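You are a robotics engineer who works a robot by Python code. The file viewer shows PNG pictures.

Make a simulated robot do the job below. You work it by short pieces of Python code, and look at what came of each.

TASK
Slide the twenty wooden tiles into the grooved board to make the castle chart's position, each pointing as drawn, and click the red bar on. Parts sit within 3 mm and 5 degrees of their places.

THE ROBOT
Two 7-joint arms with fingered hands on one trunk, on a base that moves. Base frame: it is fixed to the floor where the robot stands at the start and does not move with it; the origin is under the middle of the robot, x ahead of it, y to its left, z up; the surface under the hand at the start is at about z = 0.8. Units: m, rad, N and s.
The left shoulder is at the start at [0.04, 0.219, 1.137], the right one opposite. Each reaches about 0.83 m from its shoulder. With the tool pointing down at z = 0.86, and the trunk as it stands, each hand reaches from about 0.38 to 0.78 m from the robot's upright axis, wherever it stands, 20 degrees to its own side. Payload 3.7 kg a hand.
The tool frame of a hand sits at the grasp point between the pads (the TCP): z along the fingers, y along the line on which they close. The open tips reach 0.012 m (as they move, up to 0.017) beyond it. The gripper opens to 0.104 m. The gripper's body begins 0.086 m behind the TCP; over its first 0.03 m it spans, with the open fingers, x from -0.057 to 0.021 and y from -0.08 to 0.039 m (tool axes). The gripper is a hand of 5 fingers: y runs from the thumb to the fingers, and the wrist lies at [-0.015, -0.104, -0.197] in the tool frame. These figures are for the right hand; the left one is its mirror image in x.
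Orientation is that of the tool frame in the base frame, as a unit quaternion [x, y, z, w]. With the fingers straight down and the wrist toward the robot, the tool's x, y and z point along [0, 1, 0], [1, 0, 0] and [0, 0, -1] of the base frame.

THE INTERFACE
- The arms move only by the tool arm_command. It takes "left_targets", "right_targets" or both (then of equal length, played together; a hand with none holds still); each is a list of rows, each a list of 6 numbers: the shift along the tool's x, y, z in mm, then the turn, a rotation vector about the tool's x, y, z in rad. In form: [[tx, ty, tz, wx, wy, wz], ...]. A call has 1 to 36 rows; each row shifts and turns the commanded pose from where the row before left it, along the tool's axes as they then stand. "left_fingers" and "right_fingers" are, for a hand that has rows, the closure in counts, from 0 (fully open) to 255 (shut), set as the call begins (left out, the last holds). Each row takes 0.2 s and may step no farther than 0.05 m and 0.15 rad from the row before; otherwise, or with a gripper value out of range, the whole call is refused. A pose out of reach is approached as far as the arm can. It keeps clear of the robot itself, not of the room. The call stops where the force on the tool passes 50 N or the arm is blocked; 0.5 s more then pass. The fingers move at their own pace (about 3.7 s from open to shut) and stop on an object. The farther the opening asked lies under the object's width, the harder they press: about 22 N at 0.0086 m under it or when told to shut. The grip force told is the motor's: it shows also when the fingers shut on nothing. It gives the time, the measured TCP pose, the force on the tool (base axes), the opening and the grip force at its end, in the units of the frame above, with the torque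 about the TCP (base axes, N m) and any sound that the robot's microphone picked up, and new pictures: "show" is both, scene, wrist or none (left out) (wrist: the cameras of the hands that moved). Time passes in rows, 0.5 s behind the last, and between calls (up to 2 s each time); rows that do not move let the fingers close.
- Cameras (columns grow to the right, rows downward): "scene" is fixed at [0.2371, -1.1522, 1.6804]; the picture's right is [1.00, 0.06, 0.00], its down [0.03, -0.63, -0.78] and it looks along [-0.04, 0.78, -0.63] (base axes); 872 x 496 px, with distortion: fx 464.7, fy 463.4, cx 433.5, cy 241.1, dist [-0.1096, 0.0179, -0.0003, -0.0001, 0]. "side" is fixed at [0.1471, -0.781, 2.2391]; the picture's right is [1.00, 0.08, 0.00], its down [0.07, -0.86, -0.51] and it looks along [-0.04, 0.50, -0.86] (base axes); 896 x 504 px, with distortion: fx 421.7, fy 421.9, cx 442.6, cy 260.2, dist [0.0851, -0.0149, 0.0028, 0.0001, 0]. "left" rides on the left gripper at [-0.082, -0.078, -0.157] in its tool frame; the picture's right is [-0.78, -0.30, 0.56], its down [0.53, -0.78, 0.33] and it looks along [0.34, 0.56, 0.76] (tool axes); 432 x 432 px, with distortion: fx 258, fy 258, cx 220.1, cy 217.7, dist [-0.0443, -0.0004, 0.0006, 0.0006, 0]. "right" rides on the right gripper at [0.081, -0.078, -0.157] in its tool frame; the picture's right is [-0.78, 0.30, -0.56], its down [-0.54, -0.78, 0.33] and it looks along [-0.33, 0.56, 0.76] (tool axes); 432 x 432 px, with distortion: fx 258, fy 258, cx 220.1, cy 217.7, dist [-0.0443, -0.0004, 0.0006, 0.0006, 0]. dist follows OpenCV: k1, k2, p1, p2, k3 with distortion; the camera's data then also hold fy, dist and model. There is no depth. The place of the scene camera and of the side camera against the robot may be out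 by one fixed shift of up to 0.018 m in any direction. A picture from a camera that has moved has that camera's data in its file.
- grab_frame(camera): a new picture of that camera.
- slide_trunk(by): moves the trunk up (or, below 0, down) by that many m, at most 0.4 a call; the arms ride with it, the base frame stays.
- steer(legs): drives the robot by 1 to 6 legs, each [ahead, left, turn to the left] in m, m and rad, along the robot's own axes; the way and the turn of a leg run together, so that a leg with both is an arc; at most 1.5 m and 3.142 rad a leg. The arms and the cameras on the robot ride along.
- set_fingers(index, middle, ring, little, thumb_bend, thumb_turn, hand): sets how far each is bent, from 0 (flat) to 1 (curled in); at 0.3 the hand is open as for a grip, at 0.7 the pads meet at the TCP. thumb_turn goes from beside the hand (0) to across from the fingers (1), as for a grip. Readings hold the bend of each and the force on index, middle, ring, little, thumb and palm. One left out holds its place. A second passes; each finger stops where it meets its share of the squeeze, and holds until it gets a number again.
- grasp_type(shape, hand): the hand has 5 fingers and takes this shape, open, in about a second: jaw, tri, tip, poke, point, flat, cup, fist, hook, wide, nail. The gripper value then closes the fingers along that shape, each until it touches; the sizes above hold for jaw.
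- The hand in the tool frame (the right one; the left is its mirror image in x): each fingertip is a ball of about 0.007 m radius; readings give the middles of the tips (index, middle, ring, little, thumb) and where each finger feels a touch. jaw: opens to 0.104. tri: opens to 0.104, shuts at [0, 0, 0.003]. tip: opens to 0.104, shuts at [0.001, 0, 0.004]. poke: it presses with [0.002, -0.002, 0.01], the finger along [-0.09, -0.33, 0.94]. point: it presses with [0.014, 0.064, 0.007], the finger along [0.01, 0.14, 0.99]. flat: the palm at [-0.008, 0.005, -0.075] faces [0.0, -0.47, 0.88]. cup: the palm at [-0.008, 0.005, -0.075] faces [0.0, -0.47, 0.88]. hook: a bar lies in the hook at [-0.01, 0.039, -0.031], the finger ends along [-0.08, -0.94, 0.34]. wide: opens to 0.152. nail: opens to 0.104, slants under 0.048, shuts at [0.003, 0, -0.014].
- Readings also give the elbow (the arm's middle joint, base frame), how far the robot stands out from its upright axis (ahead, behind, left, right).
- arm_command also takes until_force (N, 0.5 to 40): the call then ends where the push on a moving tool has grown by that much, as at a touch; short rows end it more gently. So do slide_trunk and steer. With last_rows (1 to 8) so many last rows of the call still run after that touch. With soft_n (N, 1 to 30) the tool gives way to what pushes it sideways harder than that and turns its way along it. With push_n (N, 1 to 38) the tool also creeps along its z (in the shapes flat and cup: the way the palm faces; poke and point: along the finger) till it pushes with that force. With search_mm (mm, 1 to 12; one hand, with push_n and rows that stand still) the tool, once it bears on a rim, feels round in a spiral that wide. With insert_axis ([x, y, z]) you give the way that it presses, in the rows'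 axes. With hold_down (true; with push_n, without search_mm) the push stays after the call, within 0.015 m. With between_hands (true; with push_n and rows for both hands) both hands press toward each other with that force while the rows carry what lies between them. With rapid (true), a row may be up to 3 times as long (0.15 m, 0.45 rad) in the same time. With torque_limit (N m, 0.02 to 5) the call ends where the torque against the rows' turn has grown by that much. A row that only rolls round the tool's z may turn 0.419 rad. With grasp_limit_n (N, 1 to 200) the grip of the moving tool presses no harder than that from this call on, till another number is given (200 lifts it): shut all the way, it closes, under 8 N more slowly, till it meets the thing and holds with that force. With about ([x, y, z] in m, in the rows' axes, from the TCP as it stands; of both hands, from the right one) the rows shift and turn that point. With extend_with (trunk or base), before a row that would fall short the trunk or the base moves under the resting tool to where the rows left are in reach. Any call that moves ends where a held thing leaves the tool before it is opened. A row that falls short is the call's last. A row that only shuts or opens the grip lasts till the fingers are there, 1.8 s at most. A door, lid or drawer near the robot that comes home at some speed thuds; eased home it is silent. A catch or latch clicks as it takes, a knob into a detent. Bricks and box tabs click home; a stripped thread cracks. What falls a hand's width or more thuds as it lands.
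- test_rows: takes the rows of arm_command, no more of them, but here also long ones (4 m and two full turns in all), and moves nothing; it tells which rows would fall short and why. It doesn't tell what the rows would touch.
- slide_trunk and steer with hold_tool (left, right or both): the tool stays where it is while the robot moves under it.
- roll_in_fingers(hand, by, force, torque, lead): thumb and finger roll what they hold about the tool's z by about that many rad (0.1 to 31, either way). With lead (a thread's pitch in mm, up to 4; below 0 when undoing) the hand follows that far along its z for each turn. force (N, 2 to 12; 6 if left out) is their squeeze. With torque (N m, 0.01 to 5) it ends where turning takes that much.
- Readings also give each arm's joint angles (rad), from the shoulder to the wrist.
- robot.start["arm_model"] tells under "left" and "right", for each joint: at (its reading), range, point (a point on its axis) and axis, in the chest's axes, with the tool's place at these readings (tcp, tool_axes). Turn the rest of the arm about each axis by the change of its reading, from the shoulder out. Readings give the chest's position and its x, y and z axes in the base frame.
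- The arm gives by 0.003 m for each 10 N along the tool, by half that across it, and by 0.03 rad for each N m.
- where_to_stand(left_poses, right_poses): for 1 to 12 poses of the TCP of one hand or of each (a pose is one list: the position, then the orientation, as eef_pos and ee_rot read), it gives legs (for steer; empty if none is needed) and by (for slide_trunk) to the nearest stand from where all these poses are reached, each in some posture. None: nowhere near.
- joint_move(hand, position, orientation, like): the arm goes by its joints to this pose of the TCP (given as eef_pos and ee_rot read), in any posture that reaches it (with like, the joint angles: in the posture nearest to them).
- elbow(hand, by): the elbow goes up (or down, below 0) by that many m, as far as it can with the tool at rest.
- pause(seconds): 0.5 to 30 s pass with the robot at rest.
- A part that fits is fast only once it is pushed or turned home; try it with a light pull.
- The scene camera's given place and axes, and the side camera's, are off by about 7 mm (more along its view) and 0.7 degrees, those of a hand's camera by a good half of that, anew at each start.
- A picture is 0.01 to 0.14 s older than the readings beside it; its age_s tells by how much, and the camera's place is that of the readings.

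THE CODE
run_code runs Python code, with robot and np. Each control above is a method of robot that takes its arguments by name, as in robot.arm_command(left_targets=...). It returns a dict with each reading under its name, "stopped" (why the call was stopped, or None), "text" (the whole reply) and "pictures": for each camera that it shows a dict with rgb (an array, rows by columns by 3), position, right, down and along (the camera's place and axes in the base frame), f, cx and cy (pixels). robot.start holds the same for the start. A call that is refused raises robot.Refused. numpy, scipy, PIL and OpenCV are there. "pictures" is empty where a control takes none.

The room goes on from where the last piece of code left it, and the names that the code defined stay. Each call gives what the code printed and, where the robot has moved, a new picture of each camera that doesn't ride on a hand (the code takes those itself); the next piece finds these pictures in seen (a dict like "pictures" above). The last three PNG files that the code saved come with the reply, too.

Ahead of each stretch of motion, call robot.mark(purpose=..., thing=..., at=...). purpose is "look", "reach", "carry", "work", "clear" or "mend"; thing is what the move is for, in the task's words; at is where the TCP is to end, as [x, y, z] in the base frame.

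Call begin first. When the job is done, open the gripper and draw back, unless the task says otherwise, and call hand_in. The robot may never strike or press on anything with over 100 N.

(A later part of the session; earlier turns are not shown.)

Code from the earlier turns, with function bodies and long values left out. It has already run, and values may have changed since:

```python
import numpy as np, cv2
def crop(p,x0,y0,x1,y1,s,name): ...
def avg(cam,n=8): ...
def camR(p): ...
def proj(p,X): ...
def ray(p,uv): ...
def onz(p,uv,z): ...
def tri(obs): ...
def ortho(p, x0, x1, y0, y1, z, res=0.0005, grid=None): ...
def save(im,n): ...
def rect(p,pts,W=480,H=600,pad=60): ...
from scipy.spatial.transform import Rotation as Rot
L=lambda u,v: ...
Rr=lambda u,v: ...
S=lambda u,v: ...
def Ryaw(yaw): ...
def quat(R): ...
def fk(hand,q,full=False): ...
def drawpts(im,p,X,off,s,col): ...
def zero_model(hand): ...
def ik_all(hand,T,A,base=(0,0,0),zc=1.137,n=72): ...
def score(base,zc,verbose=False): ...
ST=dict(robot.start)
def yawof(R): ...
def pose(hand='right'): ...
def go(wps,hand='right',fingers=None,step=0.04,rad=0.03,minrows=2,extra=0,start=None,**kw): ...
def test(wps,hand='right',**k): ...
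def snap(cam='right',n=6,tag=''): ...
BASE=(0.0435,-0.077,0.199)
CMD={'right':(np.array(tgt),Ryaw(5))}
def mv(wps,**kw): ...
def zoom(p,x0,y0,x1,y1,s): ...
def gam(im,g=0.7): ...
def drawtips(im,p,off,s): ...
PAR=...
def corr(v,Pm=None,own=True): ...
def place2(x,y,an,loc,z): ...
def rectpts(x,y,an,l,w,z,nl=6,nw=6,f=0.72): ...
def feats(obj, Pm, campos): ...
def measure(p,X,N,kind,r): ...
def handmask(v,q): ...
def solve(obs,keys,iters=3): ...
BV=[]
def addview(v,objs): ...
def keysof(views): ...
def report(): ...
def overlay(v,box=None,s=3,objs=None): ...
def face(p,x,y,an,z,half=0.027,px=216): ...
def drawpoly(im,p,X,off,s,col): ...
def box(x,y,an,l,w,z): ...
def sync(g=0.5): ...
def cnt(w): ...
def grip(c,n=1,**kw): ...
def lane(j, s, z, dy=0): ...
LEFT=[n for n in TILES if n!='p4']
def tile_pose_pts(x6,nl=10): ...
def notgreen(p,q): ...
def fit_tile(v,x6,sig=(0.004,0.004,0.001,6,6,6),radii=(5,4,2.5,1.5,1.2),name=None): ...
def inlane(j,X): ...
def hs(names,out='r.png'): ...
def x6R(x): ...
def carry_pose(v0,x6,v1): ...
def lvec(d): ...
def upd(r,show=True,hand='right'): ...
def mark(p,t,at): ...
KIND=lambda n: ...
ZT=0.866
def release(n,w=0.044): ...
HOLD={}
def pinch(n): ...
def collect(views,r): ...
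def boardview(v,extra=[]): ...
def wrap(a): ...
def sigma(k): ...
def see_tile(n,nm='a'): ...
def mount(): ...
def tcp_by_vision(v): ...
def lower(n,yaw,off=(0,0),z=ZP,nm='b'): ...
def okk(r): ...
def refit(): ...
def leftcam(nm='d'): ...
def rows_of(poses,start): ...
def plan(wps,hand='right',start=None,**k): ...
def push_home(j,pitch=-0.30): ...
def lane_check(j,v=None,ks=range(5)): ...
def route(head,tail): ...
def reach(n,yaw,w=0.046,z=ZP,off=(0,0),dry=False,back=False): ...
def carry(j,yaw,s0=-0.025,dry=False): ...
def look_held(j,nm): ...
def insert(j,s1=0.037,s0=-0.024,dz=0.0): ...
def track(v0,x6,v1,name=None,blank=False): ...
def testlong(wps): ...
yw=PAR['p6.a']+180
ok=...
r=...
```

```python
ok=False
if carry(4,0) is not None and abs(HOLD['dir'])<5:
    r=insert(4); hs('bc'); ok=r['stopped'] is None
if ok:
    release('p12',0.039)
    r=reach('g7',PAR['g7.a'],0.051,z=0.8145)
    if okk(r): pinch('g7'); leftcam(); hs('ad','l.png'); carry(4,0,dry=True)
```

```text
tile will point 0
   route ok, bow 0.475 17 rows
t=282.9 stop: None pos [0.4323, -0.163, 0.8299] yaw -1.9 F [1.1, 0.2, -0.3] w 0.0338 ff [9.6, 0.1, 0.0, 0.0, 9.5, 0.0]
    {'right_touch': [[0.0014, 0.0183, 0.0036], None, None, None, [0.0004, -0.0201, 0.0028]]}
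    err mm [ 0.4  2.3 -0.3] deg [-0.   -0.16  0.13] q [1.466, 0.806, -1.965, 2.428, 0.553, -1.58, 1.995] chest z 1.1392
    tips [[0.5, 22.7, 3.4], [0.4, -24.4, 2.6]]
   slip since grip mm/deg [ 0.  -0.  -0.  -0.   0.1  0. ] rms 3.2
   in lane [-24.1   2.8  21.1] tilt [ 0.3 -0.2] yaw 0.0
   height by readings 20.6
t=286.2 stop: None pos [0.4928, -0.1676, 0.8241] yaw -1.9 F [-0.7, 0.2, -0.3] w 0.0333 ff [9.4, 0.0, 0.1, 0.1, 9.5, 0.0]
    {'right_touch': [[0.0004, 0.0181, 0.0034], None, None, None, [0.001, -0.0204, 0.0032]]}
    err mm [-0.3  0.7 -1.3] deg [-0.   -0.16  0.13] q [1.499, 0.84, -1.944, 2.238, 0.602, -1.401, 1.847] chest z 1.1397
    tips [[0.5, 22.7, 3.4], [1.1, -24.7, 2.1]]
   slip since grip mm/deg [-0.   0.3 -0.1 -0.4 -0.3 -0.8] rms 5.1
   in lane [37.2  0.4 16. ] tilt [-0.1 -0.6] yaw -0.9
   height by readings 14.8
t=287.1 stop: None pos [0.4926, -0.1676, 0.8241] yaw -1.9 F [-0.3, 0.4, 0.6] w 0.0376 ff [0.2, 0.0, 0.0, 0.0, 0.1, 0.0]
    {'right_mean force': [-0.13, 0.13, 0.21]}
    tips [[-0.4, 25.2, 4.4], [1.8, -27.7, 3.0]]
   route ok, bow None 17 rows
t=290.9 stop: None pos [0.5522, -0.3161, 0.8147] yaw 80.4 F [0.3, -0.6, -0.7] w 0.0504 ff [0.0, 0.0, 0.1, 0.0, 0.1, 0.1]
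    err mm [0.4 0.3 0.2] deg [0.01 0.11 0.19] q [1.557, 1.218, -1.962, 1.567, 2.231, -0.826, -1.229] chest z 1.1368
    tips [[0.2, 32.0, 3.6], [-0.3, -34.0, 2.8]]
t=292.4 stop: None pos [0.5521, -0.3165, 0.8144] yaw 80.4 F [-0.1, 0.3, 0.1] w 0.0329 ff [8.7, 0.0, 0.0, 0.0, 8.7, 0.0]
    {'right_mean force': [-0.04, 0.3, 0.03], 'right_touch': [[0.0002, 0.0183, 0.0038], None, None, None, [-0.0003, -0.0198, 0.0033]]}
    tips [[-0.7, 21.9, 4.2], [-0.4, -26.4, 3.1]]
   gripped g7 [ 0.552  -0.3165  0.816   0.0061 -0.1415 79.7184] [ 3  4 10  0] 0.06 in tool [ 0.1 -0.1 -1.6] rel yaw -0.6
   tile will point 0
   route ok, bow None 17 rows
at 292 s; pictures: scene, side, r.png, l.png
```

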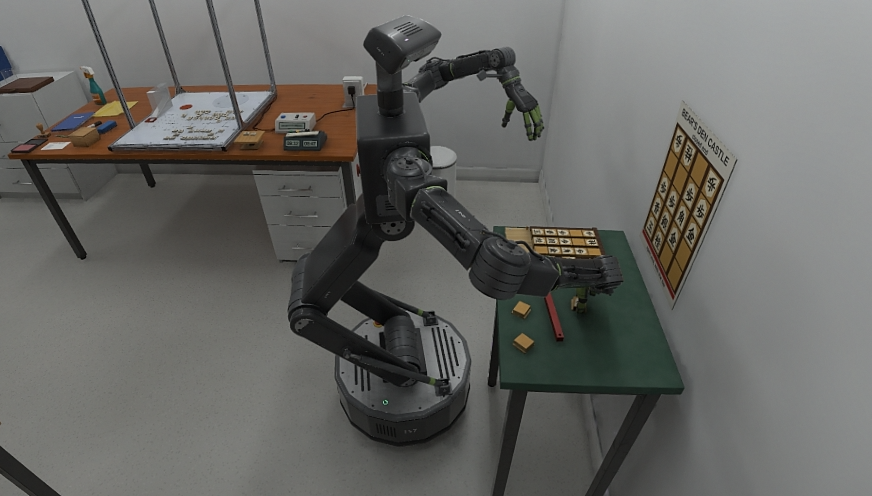

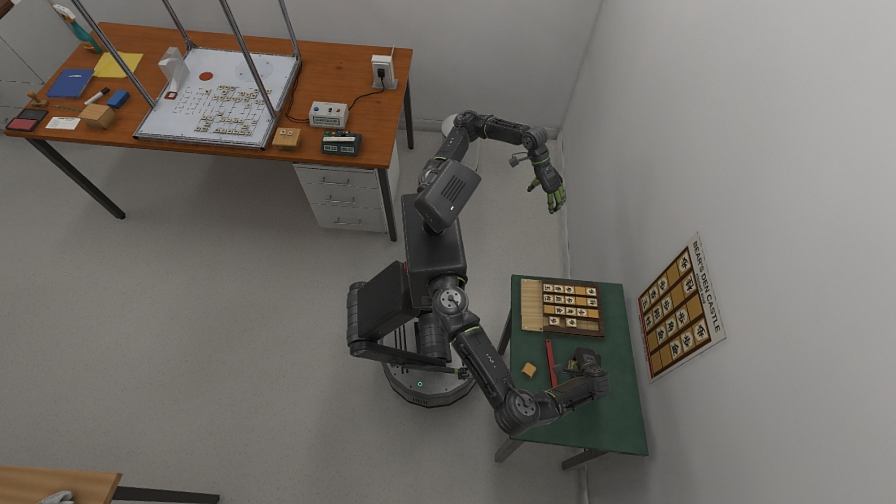

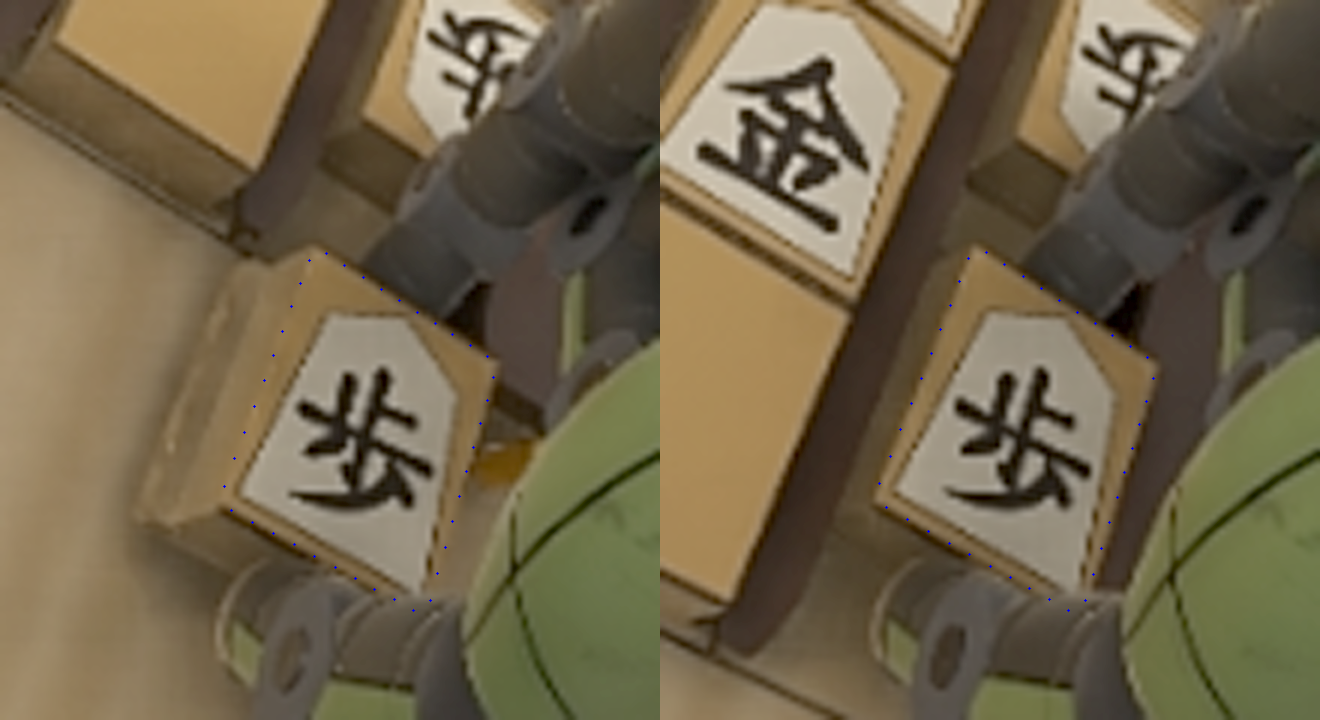

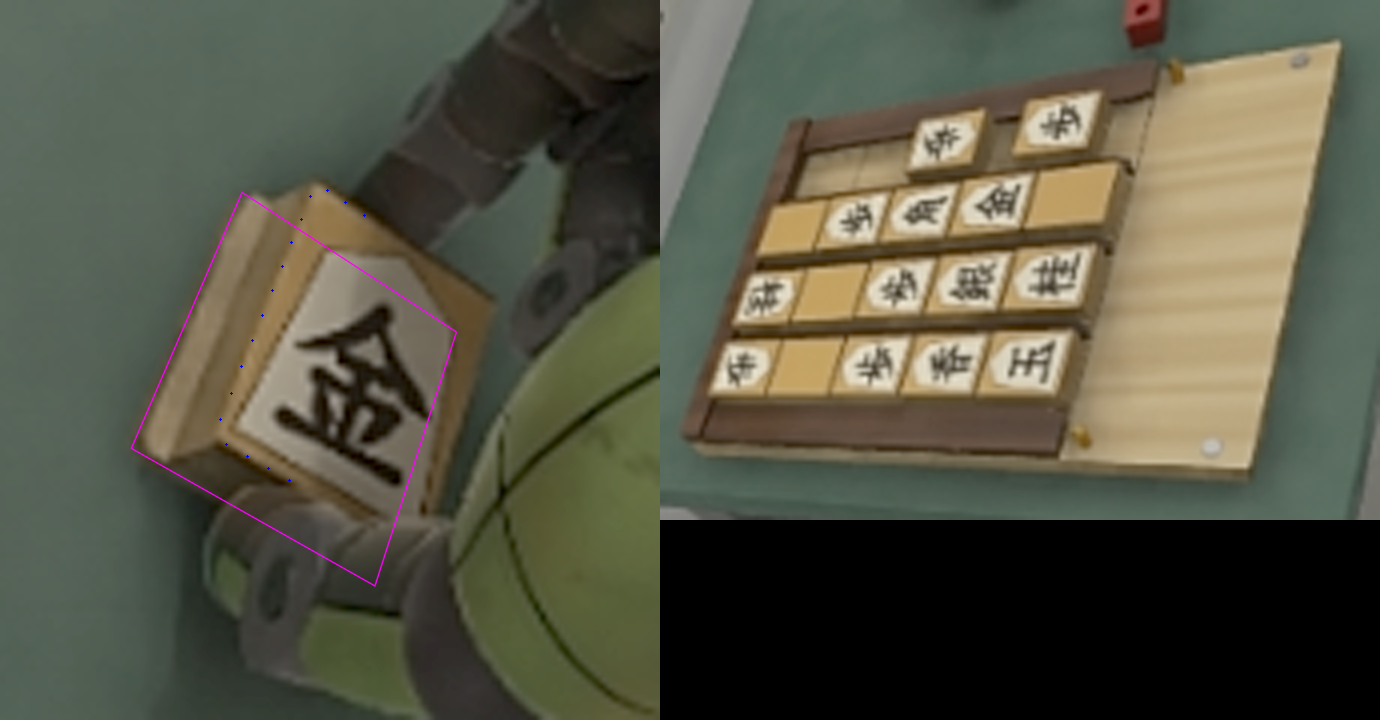

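```python
ok=False
if carry(4,0) is not None and abs(HOLD['dir'])<5:
    r=insert(4); hs('bc'); ok=r['stopped'] is None
if ok:
    release('g7',0.039)
    reach('b2',PAR['b2.a'],dry=True); reach('b2',PAR['b2.a']+180,dry=True)
    r=reach('b1',PAR['b1.a'],0.051,z=0.8145)
    if okk(r): pinch('b1'); leftcam(); hs('ad','l.png'); carry(4,0,dry=True)
```

```text
tile will point 0
   route ok, bow None 17 rows
t=296.3 stop: None pos [0.4309, -0.1652, 0.8308] yaw 0.0 F [0.1, -0.7, -0.1] w 0.0343 ff [9.6, 0.0, 0.1, 0.0, 9.7, 0.0]
    {'right_touch': [[0.0014, 0.0181, 0.0042], None, None, None, [-0.0005, -0.0198, 0.0027]]}
    err mm [ 0.1 -0.1 -0.3] deg [0.   0.   0.42] q [1.503, 0.815, -2.002, 2.436, 0.552, -1.543, 1.979] chest z 1.1363
    tips [[0.7, 21.8, 4.0], [-0.3, -26.1, 2.8]]
   slip since grip mm/deg [ 0.  -0.  -0.1  0.2 -0.5  2.9] rms 5.9
   in lane [-26.1  -0.1  20.9] tilt [-0.1 -0.8] yaw 3.3
   height by readings 20.6
t=299.7 stop: None pos [0.493, -0.1667, 0.8256] yaw -3.4 F [-0.1, 0.2, -0.3] w 0.0338 ff [8.9, 0.0, 0.0, 0.0, 9.3, 0.0]
    {'right_touch': [[-0.0002, 0.0176, 0.004], None, None, None, [0.0012, -0.0201, 0.0031]]}
    err mm [-0.9 -0.5 -0.7] deg [-0.16  0.01  0.32] q [1.524, 0.817, -1.962, 2.232, 0.627, -1.417, 1.88] chest z 1.1385
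    tips [[0.4, 21.6, 4.0], [0.7, -26.7, 2.8]]
   slip since grip mm/deg [ 0.   0.5 -0.1 -0.3 -0.2  1. ] rms 6.5
   in lane [36.  -0.3 15.9] tilt [-0.5 -0.3] yaw -1.9
   height by readings 15.4
t=300.4 stop: None pos [0.493, -0.1663, 0.8257] yaw -3.4 F [0.4, -0.2, 0.5] w 0.0372 ff [0.4, 0.1, 0.0, 0.0, 0.1, 0.0]
    {'right_mean force': [-0.18, -0.14, 0.04]}
    tips [[0.9, 23.6, 3.7], [-0.1, -27.7, 2.8]]
   route ok, bow 0.495 14 rows
   route ok, bow None 25 rows
   route ok, bow None 15 rows
t=303.7 stop: None pos [0.4019, -0.3426, 0.8149] yaw 58.7 F [0.2, -0.6, -0.9] w 0.0517 ff [0.0, 0.0, 0.0, 0.0, 0.0, 0.0]
    err mm [ 0.5 -1.4  0.4] deg [-0.25 -0.05  0.28] q [1.682, 1.778, -2.159, 2.222, 1.573, -0.616, -0.525] chest z 1.137
    tips [[0.1, 31.2, 4.1], [0.1, -33.5, 2.8]]
t=305.2 stop: None pos [0.4018, -0.3426, 0.8151] yaw 58.7 F [0.1, -0.8, 0.7] w 0.0346 ff [8.3, 0.0, 0.1, 0.0, 8.4, 0.1]
    {'right_mean force': [0.19, -0.04, -0.09], 'right_touch': [[0.0002, 0.0175, 0.0048], None, None, None, [0.0, -0.0205, 0.0033]]}
    tips [[-0.4, 22.4, 4.1], [0.0, -25.7, 3.1]]
   gripped b1 [ 0.4006 -0.3427  0.8162 -0.1855 -0.4136 58.9537] [ 6  5 10  3] 0.09 in tool [ 1.  -0.7 -1.1] rel yaw 0.3
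   tile will point 0
   route ok, bow 0.475 14 rows
at 305 s; pictures: scene, side, r.png, l.png
```

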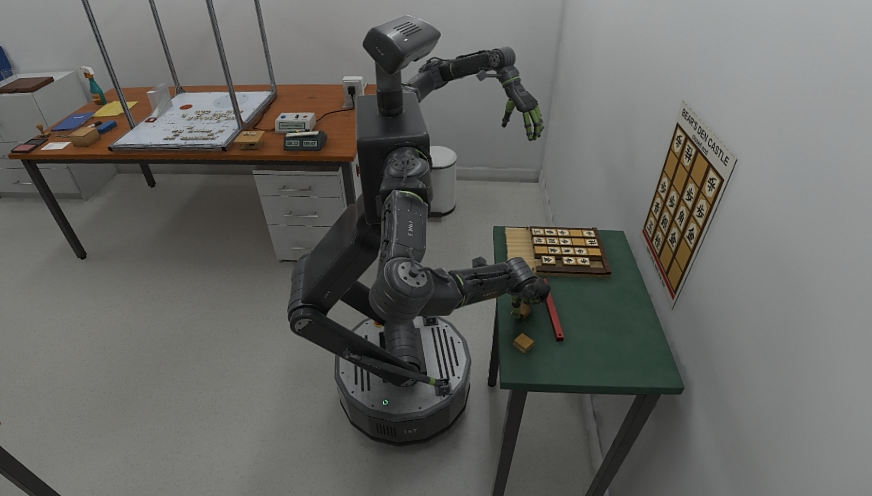

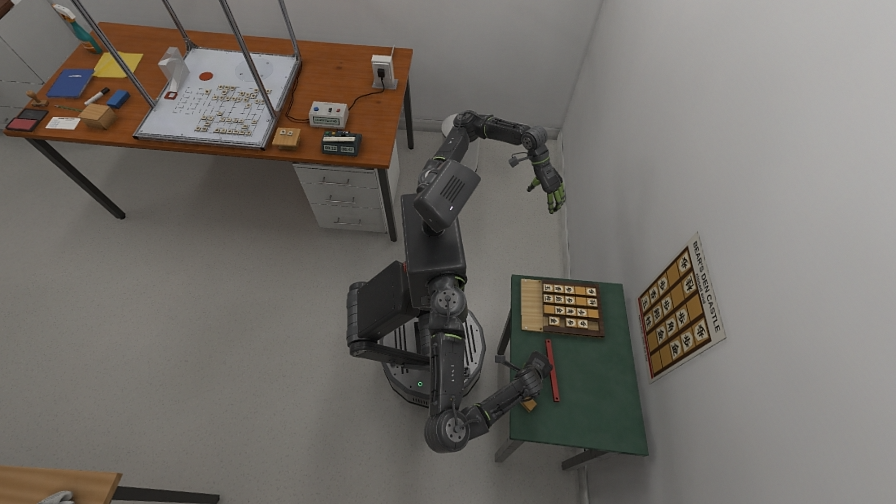

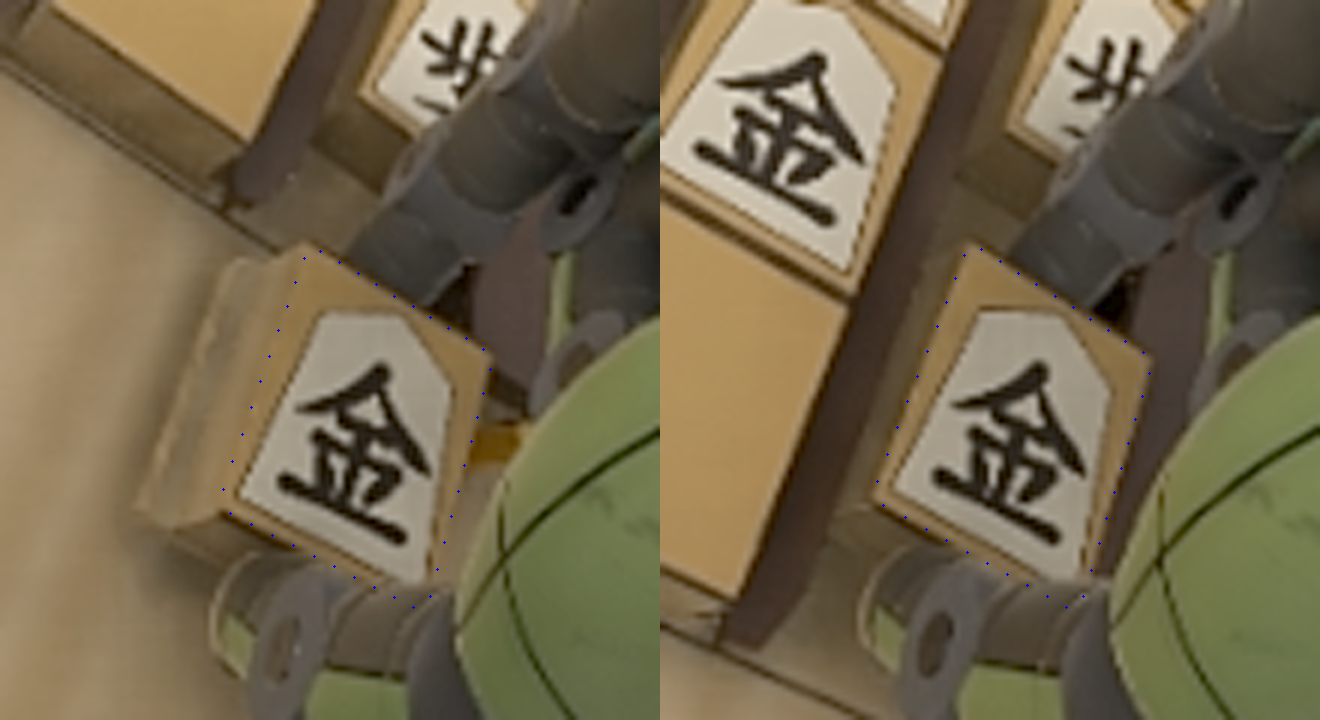

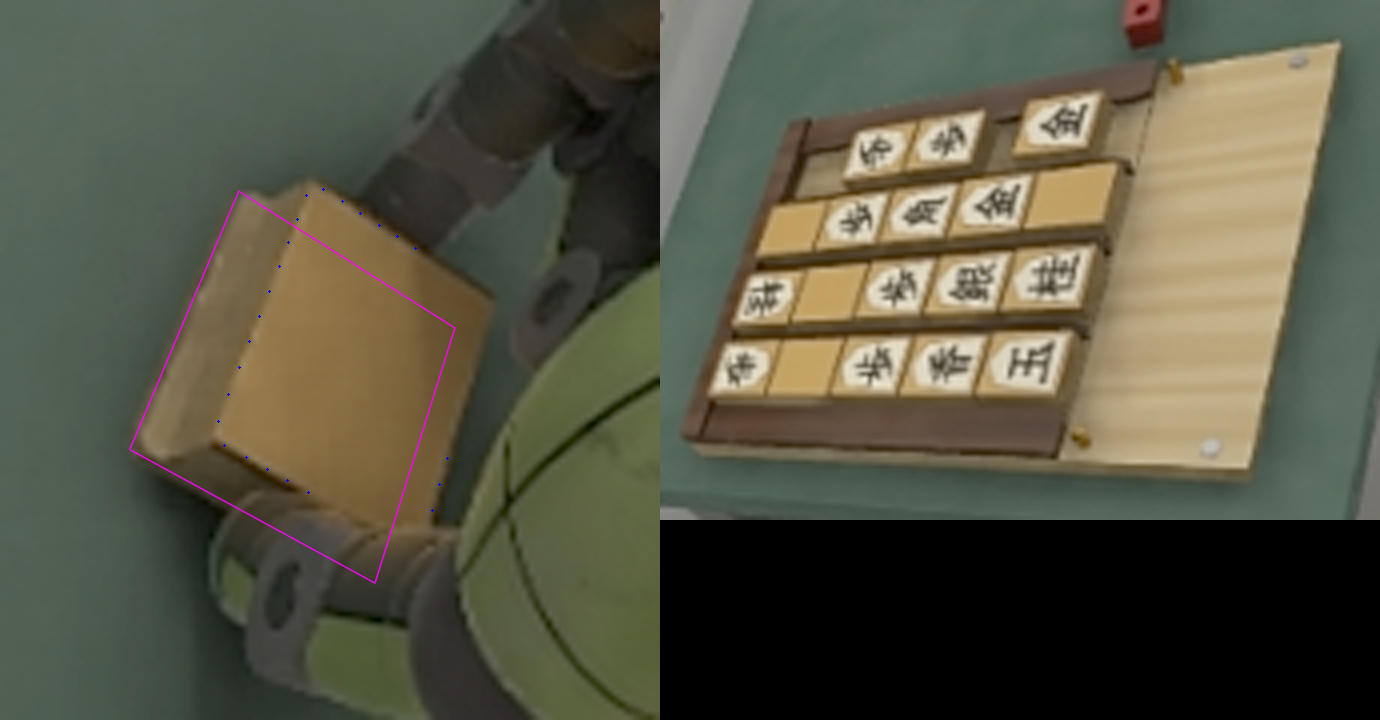

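```python
ok=False
if carry(4,0) is not None:
    r=insert(4,s1=0.034); hs('bc'); ok=r['stopped'] is None
if ok:
    release('b1',0.039)
    r=reach('b2',PAR['b2.a'],0.051,z=0.8145)
    if okk(r): pinch('b2'); leftcam(); hs('ad','l.png'); carry(4,0,dry=True)
```

```text
tile will point 0
   route ok, bow 0.475 14 rows
t=308.4 stop: None pos [0.4319, -0.1655, 0.8308] yaw -1.0 F [-0.8, -0.4, -1.0] w 0.0338 ff [8.9, 0.1, 0.0, 0.0, 9.0, 0.0]
    {'right_touch': [[0.0, 0.0181, 0.0039], None, None, None, [0.0001, -0.02, 0.003]]}
    err mm [ 0.5  0.6 -0.9] deg [-0.08 -0.08  0.37] q [1.494, 0.813, -1.991, 2.435, 0.557, -1.555, 1.99] chest z 1.137
    tips [[-0.4, 22.4, 4.1], [0.0, -25.7, 3.1]]
   in lane [-25.8  -0.6  20.8] tilt [-0.1 -0.5] yaw 0.3
   height by readings 19.9
t=311.7 stop: None pos [0.491, -0.1643, 0.827] yaw -1.5 F [-1.2, -2.5, -1.0] w 0.0338 ff [8.9, 0.0, 0.1, 0.1, 9.5, 0.1]
    {'right_touch': [[-0.0005, 0.0181, 0.0039], None, None, None, [-0.0005, -0.0201, 0.0037]]}
    err mm [-0.4  2.  -0.2] deg [0.  0.  0.2] q [1.536, 0.827, -1.974, 2.246, 0.621, -1.396, 1.862] chest z 1.1354
    tips [[-0.4, 22.4, 4.1], [-1.4, -26.7, 3.1]]
   in lane [34.   1.5 16.9] tilt [-0.1 -0.5] yaw -0.3
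   height by readings 16.1
t=313.3 stop: None pos [0.4898, -0.1658, 0.8244] yaw -1.5 F [-0.1, -0.1, 0.0] w 0.0372 ff [0.5, 0.0, 0.0, 0.0, 0.2, 0.0]
    {'right_mean force': [-0.36, -0.44, 0.06], 'right_touch': [[0.0, 0.0269, 0.0007], None, None, None, None]}
    tips [[-0.3, 24.3, 3.2], [-1.2, -27.2, 3.1]]
   route ok, bow 0.495 14 rows
t=317.0 stop: None pos [0.3971, -0.4469, 0.8135] yaw -43.8 F [0.4, -0.1, -0.2] w 0.0514 ff [0.1, 0.0, 0.0, 0.1, 0.0, 0.1]
    err mm [-0.1  0.9 -1. ] deg [ 0.26 -0.02  0.25] q [1.511, 1.749, -2.115, 2.447, 0.443, -1.372, 1.946] chest z 1.1367
    tips [[-0.4, 32.9, 4.1], [0.2, -34.1, 3.2]]
t=318.7 stop: None pos [0.3971, -0.4469, 0.8135] yaw -43.8 F [-0.2, 0.1, -0.1] w 0.0343 ff [8.7, 0.0, 0.0, 0.0, 8.8, 0.0]
    {'right_mean force': [-0.05, -0.09, -0.1], 'right_touch': [[-0.0005, 0.0179, 0.0038], None, None, None, [-0.0003, -0.0204, 0.0036]]}
    tips [[-0.4, 22.1, 3.5], [0.3, -25.7, 3.1]]
   gripped b2 [  0.3965  -0.4468   0.816    0.3754  -0.2648 -43.6423] [10  4  4  9] 0.08 in tool [-0.4 -0.5 -2.5] rel yaw 0.2
   tile will point 0
   route ok, bow 0.495 15 rows
at 319 s; pictures: scene, side, r.png, l.png
```

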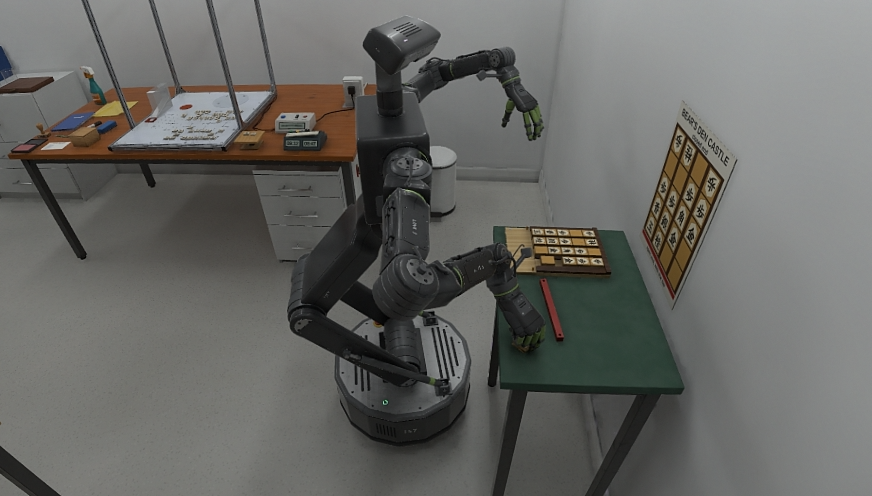

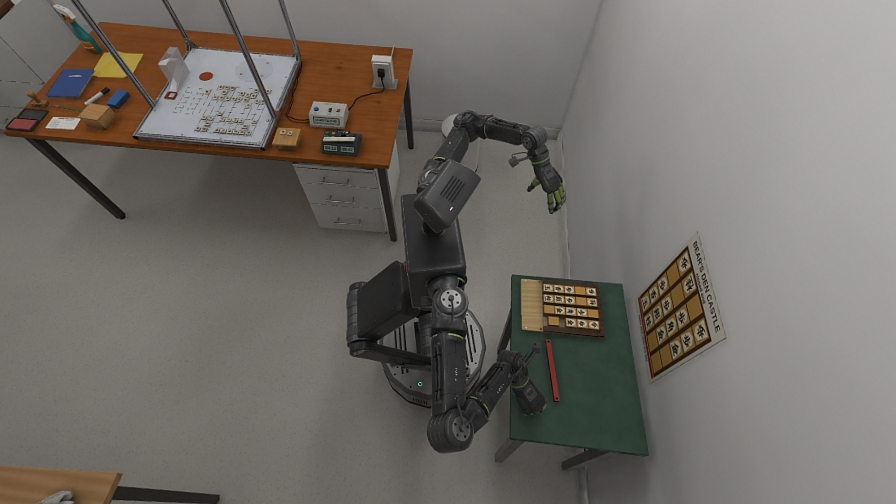

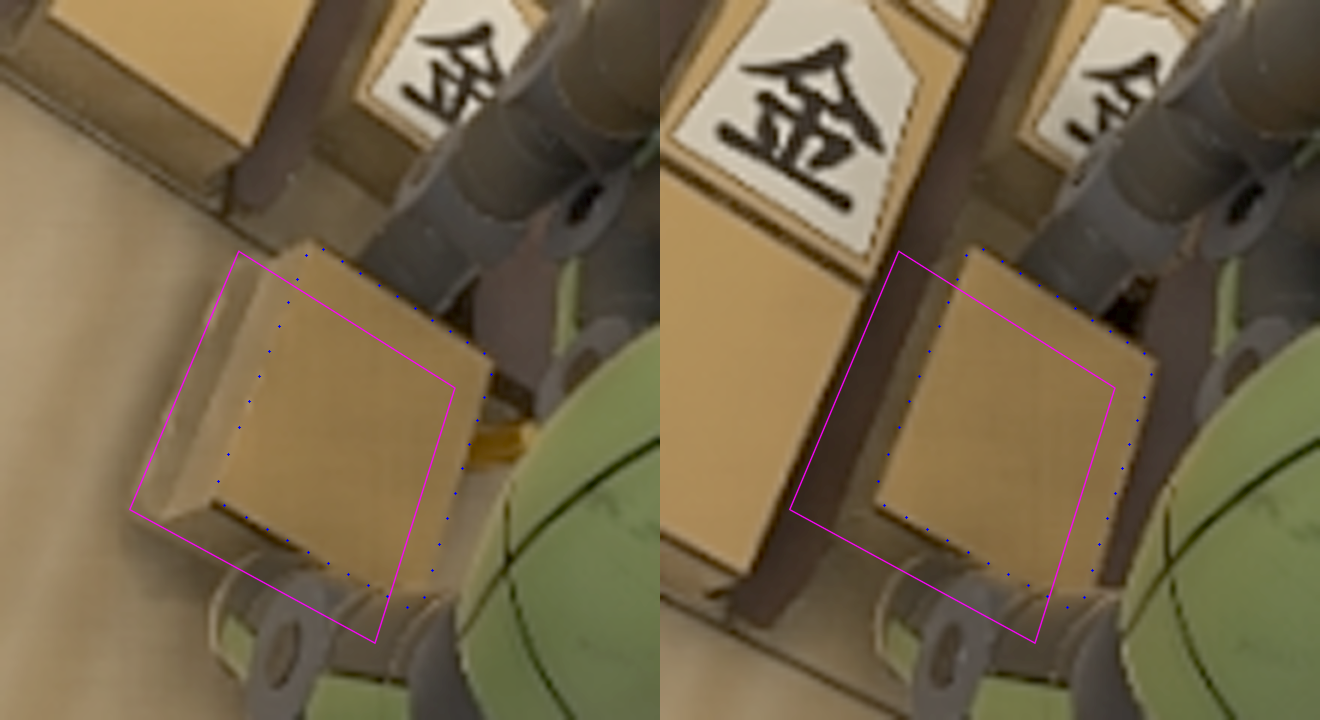

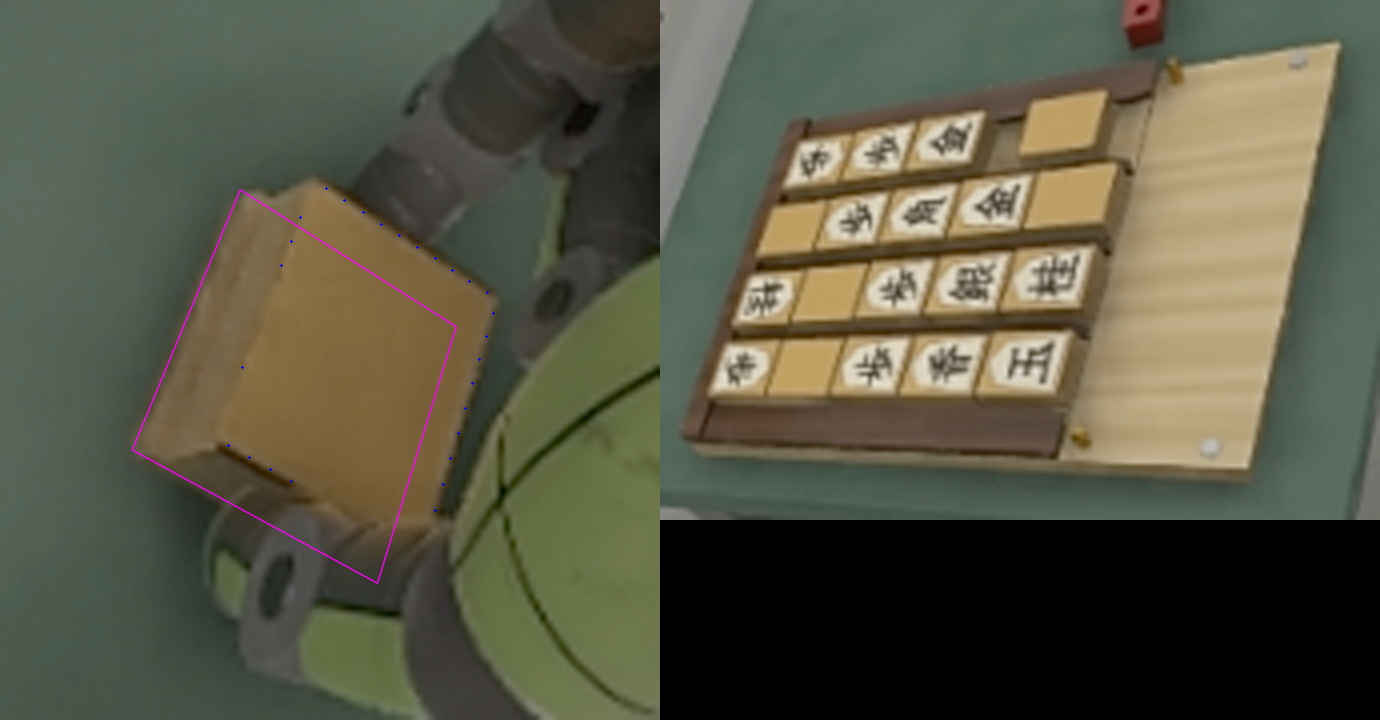

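```python
r=None
if carry(4,0) is not None:
    r=insert(4,s1=-0.002); hs('bc','l.png')
if r and r['stopped'] is None:
    r=push_home(4)
    if r:
        v=lane_check(4); save(gam(zoom(v,10,70,330,380,3)),'r.png')
```

```text
tile will point 0
   route ok, bow 0.495 15 rows
t=320.0 stop: None pos [0.4096, -0.4273, 0.8591] yaw -41.0 F [0.6, -0.3, 0.2] w 0.0343 ff [8.7, 0.0, 0.1, 0.0, 8.7, 0.0]
    {'right_touch': [[0.0005, 0.0177, 0.0036], None, None, None, [0.0005, -0.0201, 0.0025]], 'right hand out of reach, approached as far as the arm can': 'row 4 (row 4: joint 4 at its end (1 is at the shoulder); short by 0.024 m and 0.052 rad)'}
    err mm [ -21.6 -262.6   28.9] deg [ -0.17  -0.16 -39.71] q [1.571, 1.738, -1.965, 2.512, 0.602, -1.482, 1.831] chest z 1.1367
    tips [[-0.4, 22.1, 3.5], [0.3, -25.7, 3.1]]
   in lane [ -42.  -262.8   50.8] tilt [ 0.  -0.5] yaw -39.7
   height by readings 49.8
Traceback (most recent call last):
  File "code56", line 4, in <module>
    r=insert(4,s1=-0.002); hs('bc','l.png')
  File "code42", line 4, in insert
    assert abs(il[1])<0.004 and abs(yw-y0)<4 and np.abs(xh[3:5]).max()<4 and abs(il[2]-TH-0.005)<0.003
           ^^^^^^^^^^^^^^^^^^^^^^^^^^^^^^^^^^^^^^^^^^^^^^^^^^^^^^^^^^^^^^^^^^^^^^^^^^^^^^^^^^^^^^^^^^^
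AssertionError
at 320 s; pictures: scene, side
```

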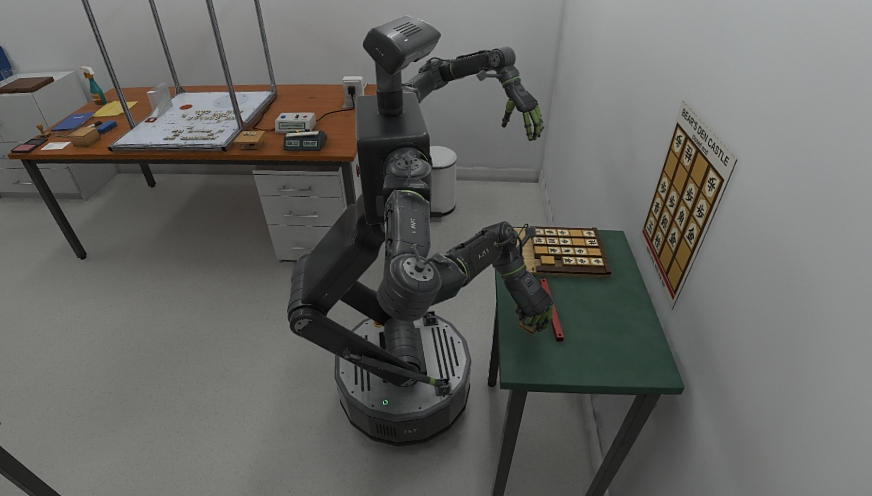

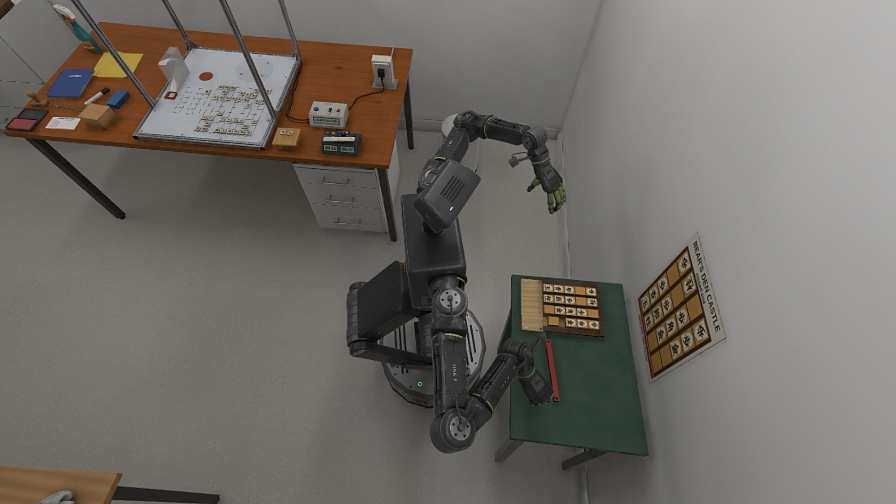

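```python
CMD['right']=pose(); p,R=CMD['right']
print(robot.test_rows(right_targets=[[0.]*6])['text']); print(p+np.array(ST['right_fingertips'])@R.T)
e=lane(4,-0.025,0.8302)+[0.0005,0.0004,0]
wps=[([0.50,-0.36,ZT],-25),([0.50,-0.25,ZT],-10),([e[0]+0.003,e[1],0.860],-1.3),(e,-1.3)]
rows=plan(wps,start=CMD['right'],rad=0.05); print(len(rows),robot.test_rows(right_targets=rows)['text'])
def Dlist(rows):
    p,R=CMD['right']; out=[]
    for r in rows:
        p=p+R@np.array(r[:3])/1000; R=R@Rot.from_rotvec(r[3:]).as_matrix(); out.append(np.r_[p,ik_all('right',p,R,BASE,n=2)[0][0,3]])
    return np.array(out)
print(Dlist([[0]*6]+rows))
```

```text
every row is in reach
right fingertips at the last pose, as now bent (base frame): [[0.428, -0.442, 0.854], [0.404, -0.433, 0.917], [0.391, -0.443, 0.924], [0.383, -0.452, 0.928], [0.392, -0.411, 0.855]]
[[ 0.426  -0.4421  0.8557]
 [ 0.4012 -0.4323  0.9178]
 [ 0.3893 -0.443   0.9252]
 [ 0.3809 -0.4507  0.9293]
 [ 0.3904 -0.4102  0.8559]]
14 every row is in reach
right fingertips at the last pose, as now bent (base frame): [[0.455, -0.165, 0.826], [0.431, -0.174, 0.889], [0.427, -0.19, 0.896], [0.426, -0.202, 0.9], [0.407, -0.164, 0.827]]
[[ 0.4096 -0.4273  0.8591  2.511 ]
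 [ 0.4155 -0.4229  0.8596  2.4987]
 [ 0.4274 -0.414   0.8605  2.4757]
 [ 0.4482 -0.3986  0.862   2.431 ]
 [ 0.4773 -0.3758  0.8643  2.3605]
 [ 0.4964 -0.3444  0.8657  2.3192]
 [ 0.5    -0.3077  0.866   2.321 ]
 [ 0.4982 -0.2707  0.8658  2.3284]
 [ 0.4862 -0.2358  0.8647  2.3578]
 [ 0.4655 -0.2052  0.8629  2.4046]
 [ 0.4474 -0.1819  0.8597  2.4359]
 [ 0.4355 -0.1674  0.8523  2.4455]
 [ 0.4323 -0.1647  0.8405  2.4356]
 [ 0.4315 -0.1647  0.8332  2.4268]
 [ 0.4312 -0.1647  0.8302  2.4231]]
at 320 s; pictures: scene, side
```

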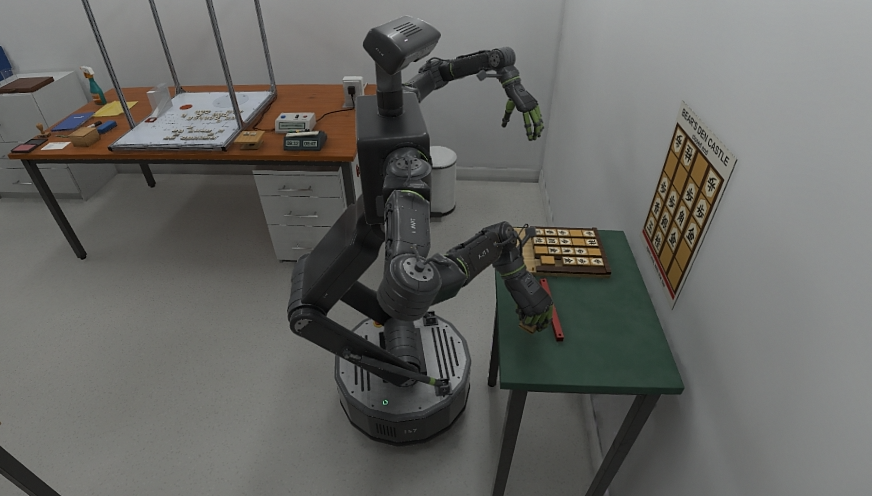

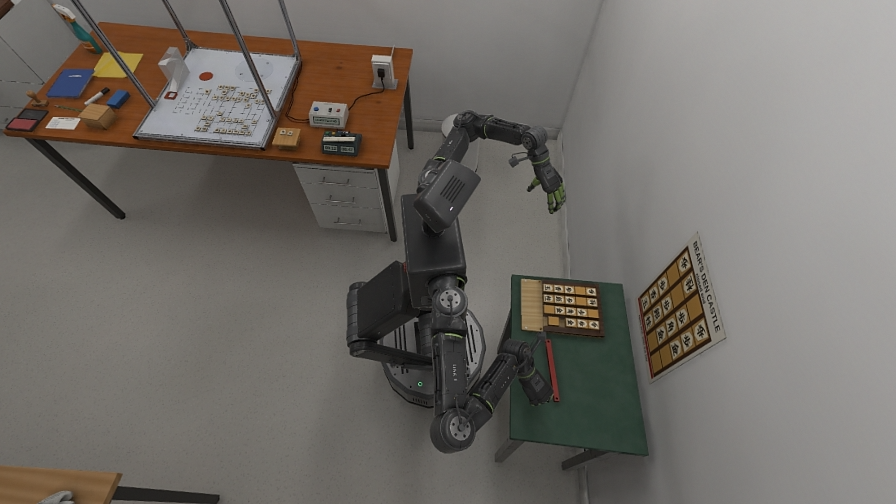

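```python
import ast
def cmd_pose():
    def tips(row):
        t=robot.test_rows(right_targets=[row])['text']; return np.array(ast.literal_eval(t.split('(base frame): ')[1].split('\n')[0]))
    T=tips([0.]*6); M=np.array([(tips([float(x) for x in np.r_[np.eye(3)[i]*1000,0,0,0]])-T).mean(0) for i in range(3)]).T
    U,_,Vt=np.linalg.svd(M); R=U@Vt; return (T-np.array(ST['right_fingertips'])@R.T).mean(0),R
_mv0=mv
def mv(wps,**kw):
    r=_mv0(wps,**kw)
    if any('out of reach' in k for k in r): r['stopped']='out of reach'
    if r['stopped']: CMD['right']=cmd_pose()
    return r
CMD['right']=cmd_pose(); print(CMD['right'][0],yawof(CMD['right'][1]),np.degrees(CMD['right'][1][:2,2]))
assert np.linalg.norm(CMD['right'][0]-pose()[0])<0.005
mark('carry',KIND('b2'),e-[0,0,0.005])
r=mv(wps,rad=0.05)
if r['stopped'] is None:
    look_held(4,'b'); r=insert(4,s1=-0.002); hs('bc','l.png')
if r['stopped'] is None:
    r=push_home(4)
    if r:
        CMD['right']=cmd_pose(); v=lane_check(4); save(gam(zoom(v,10,70,330,380,3)),'r.png')
```

```text
[ 0.4115 -0.4277  0.8579] -40.93202564253333 [-0.0805 -0.0029]
t=323.9 stop: None pos [0.4308, -0.1634, 0.8319] yaw -1.5 F [0.9, -0.4, -0.8] w 0.0343 ff [8.7, 0.1, 0.0, 0.0, 8.7, 0.0]
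    {'right_touch': [[-0.0002, 0.0187, 0.0031], None, None, None, [0.0006, -0.0202, 0.0031]]}
    err mm [-0.4  1.3  1.7] deg [ 0.08 -0.08 -0.16] q [1.494, 0.808, -1.988, 2.435, 0.56, -1.564, 2.0] chest z 1.1364
    tips [[-0.4, 22.1, 3.5], [0.3, -25.7, 3.1]]
   in lane [-26.5   0.3  22.7] tilt [ 0.3 -0.5] yaw -0.1
   height by readings 22.6
t=325.6 stop: None pos [0.4561, -0.1664, 0.8254] yaw -1.4 F [0.0, 0.8, 0.3] w 0.0344 ff [8.9, 0.0, 0.1, 0.0, 9.0, 0.0]
    {'right_touch': [[0.0004, 0.0177, 0.0042], None, None, None, [0.0009, -0.0195, 0.0033]]}
    err mm [ 0.5 -1.5  0.8] deg [ 0.08 -0.08 -0.15] q [1.496, 0.827, -1.977, 2.356, 0.567, -1.489, 1.937] chest z 1.1364
    tips [[-0.4, 22.1, 3.5], [1.2, -24.7, 2.8]]
   in lane [-2.  -1.2 17.4] tilt [ 0.2 -0.5] yaw -0.1
   height by readings 16.1
t=326.3 stop: None pos [0.4562, -0.1667, 0.8254] yaw -1.6 F [0.1, -0.4, 0.0] w 0.0376 ff [0.3, 0.0, 0.0, 0.0, 0.1, 0.0]
    {'right_mean force': [-0.12, 0.67, 0.16], 'right_touch': [[-0.0004, 0.0209, 0.0034], None, None, None, None]}
    tips [[0.4, 24.1, 3.8], [1.7, -28.6, 2.9]]
t=329.6 stop: stopped in row 14 (right hand): the force on the tool changed by as much as was asked; the commanded pose now lies on the row's line, as far along as the tool got pos [0.478, -0.1644, 0.8343] yaw -1.1 F [-4.8, -1.0, -0.8] w 0.0386 ff [0.0, 0.0, 0.0, 0.1, 4.3, 0.1]
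    {'right_touch': [None, None, None, None, [0.0008, -0.0234, 0.0056]]}
   pushed 24.5 of 24.7
   lane 4 row 1 off mm [ 2.  -0.6  0.1] yaw -0.3 [10  9 10  9]
   lane 4 row 2 off mm [ 1.8 -0.4  0.1] yaw -0.2 [ 7 10 10  6]
   lane 4 row 3 off mm [ 1.7 -0.   0. ] yaw -1.0 [10  7 10  4]
   lane 4 row 4 off mm [ 1.3 -0.1  0.1] yaw -1.1 [10 10 10 10]
   lane 4 row 5 off mm [1.4 0.2 0. ] yaw -0.1 [10 10 10 10]
at 330 s; pictures: scene, side, l.png, r.png
```

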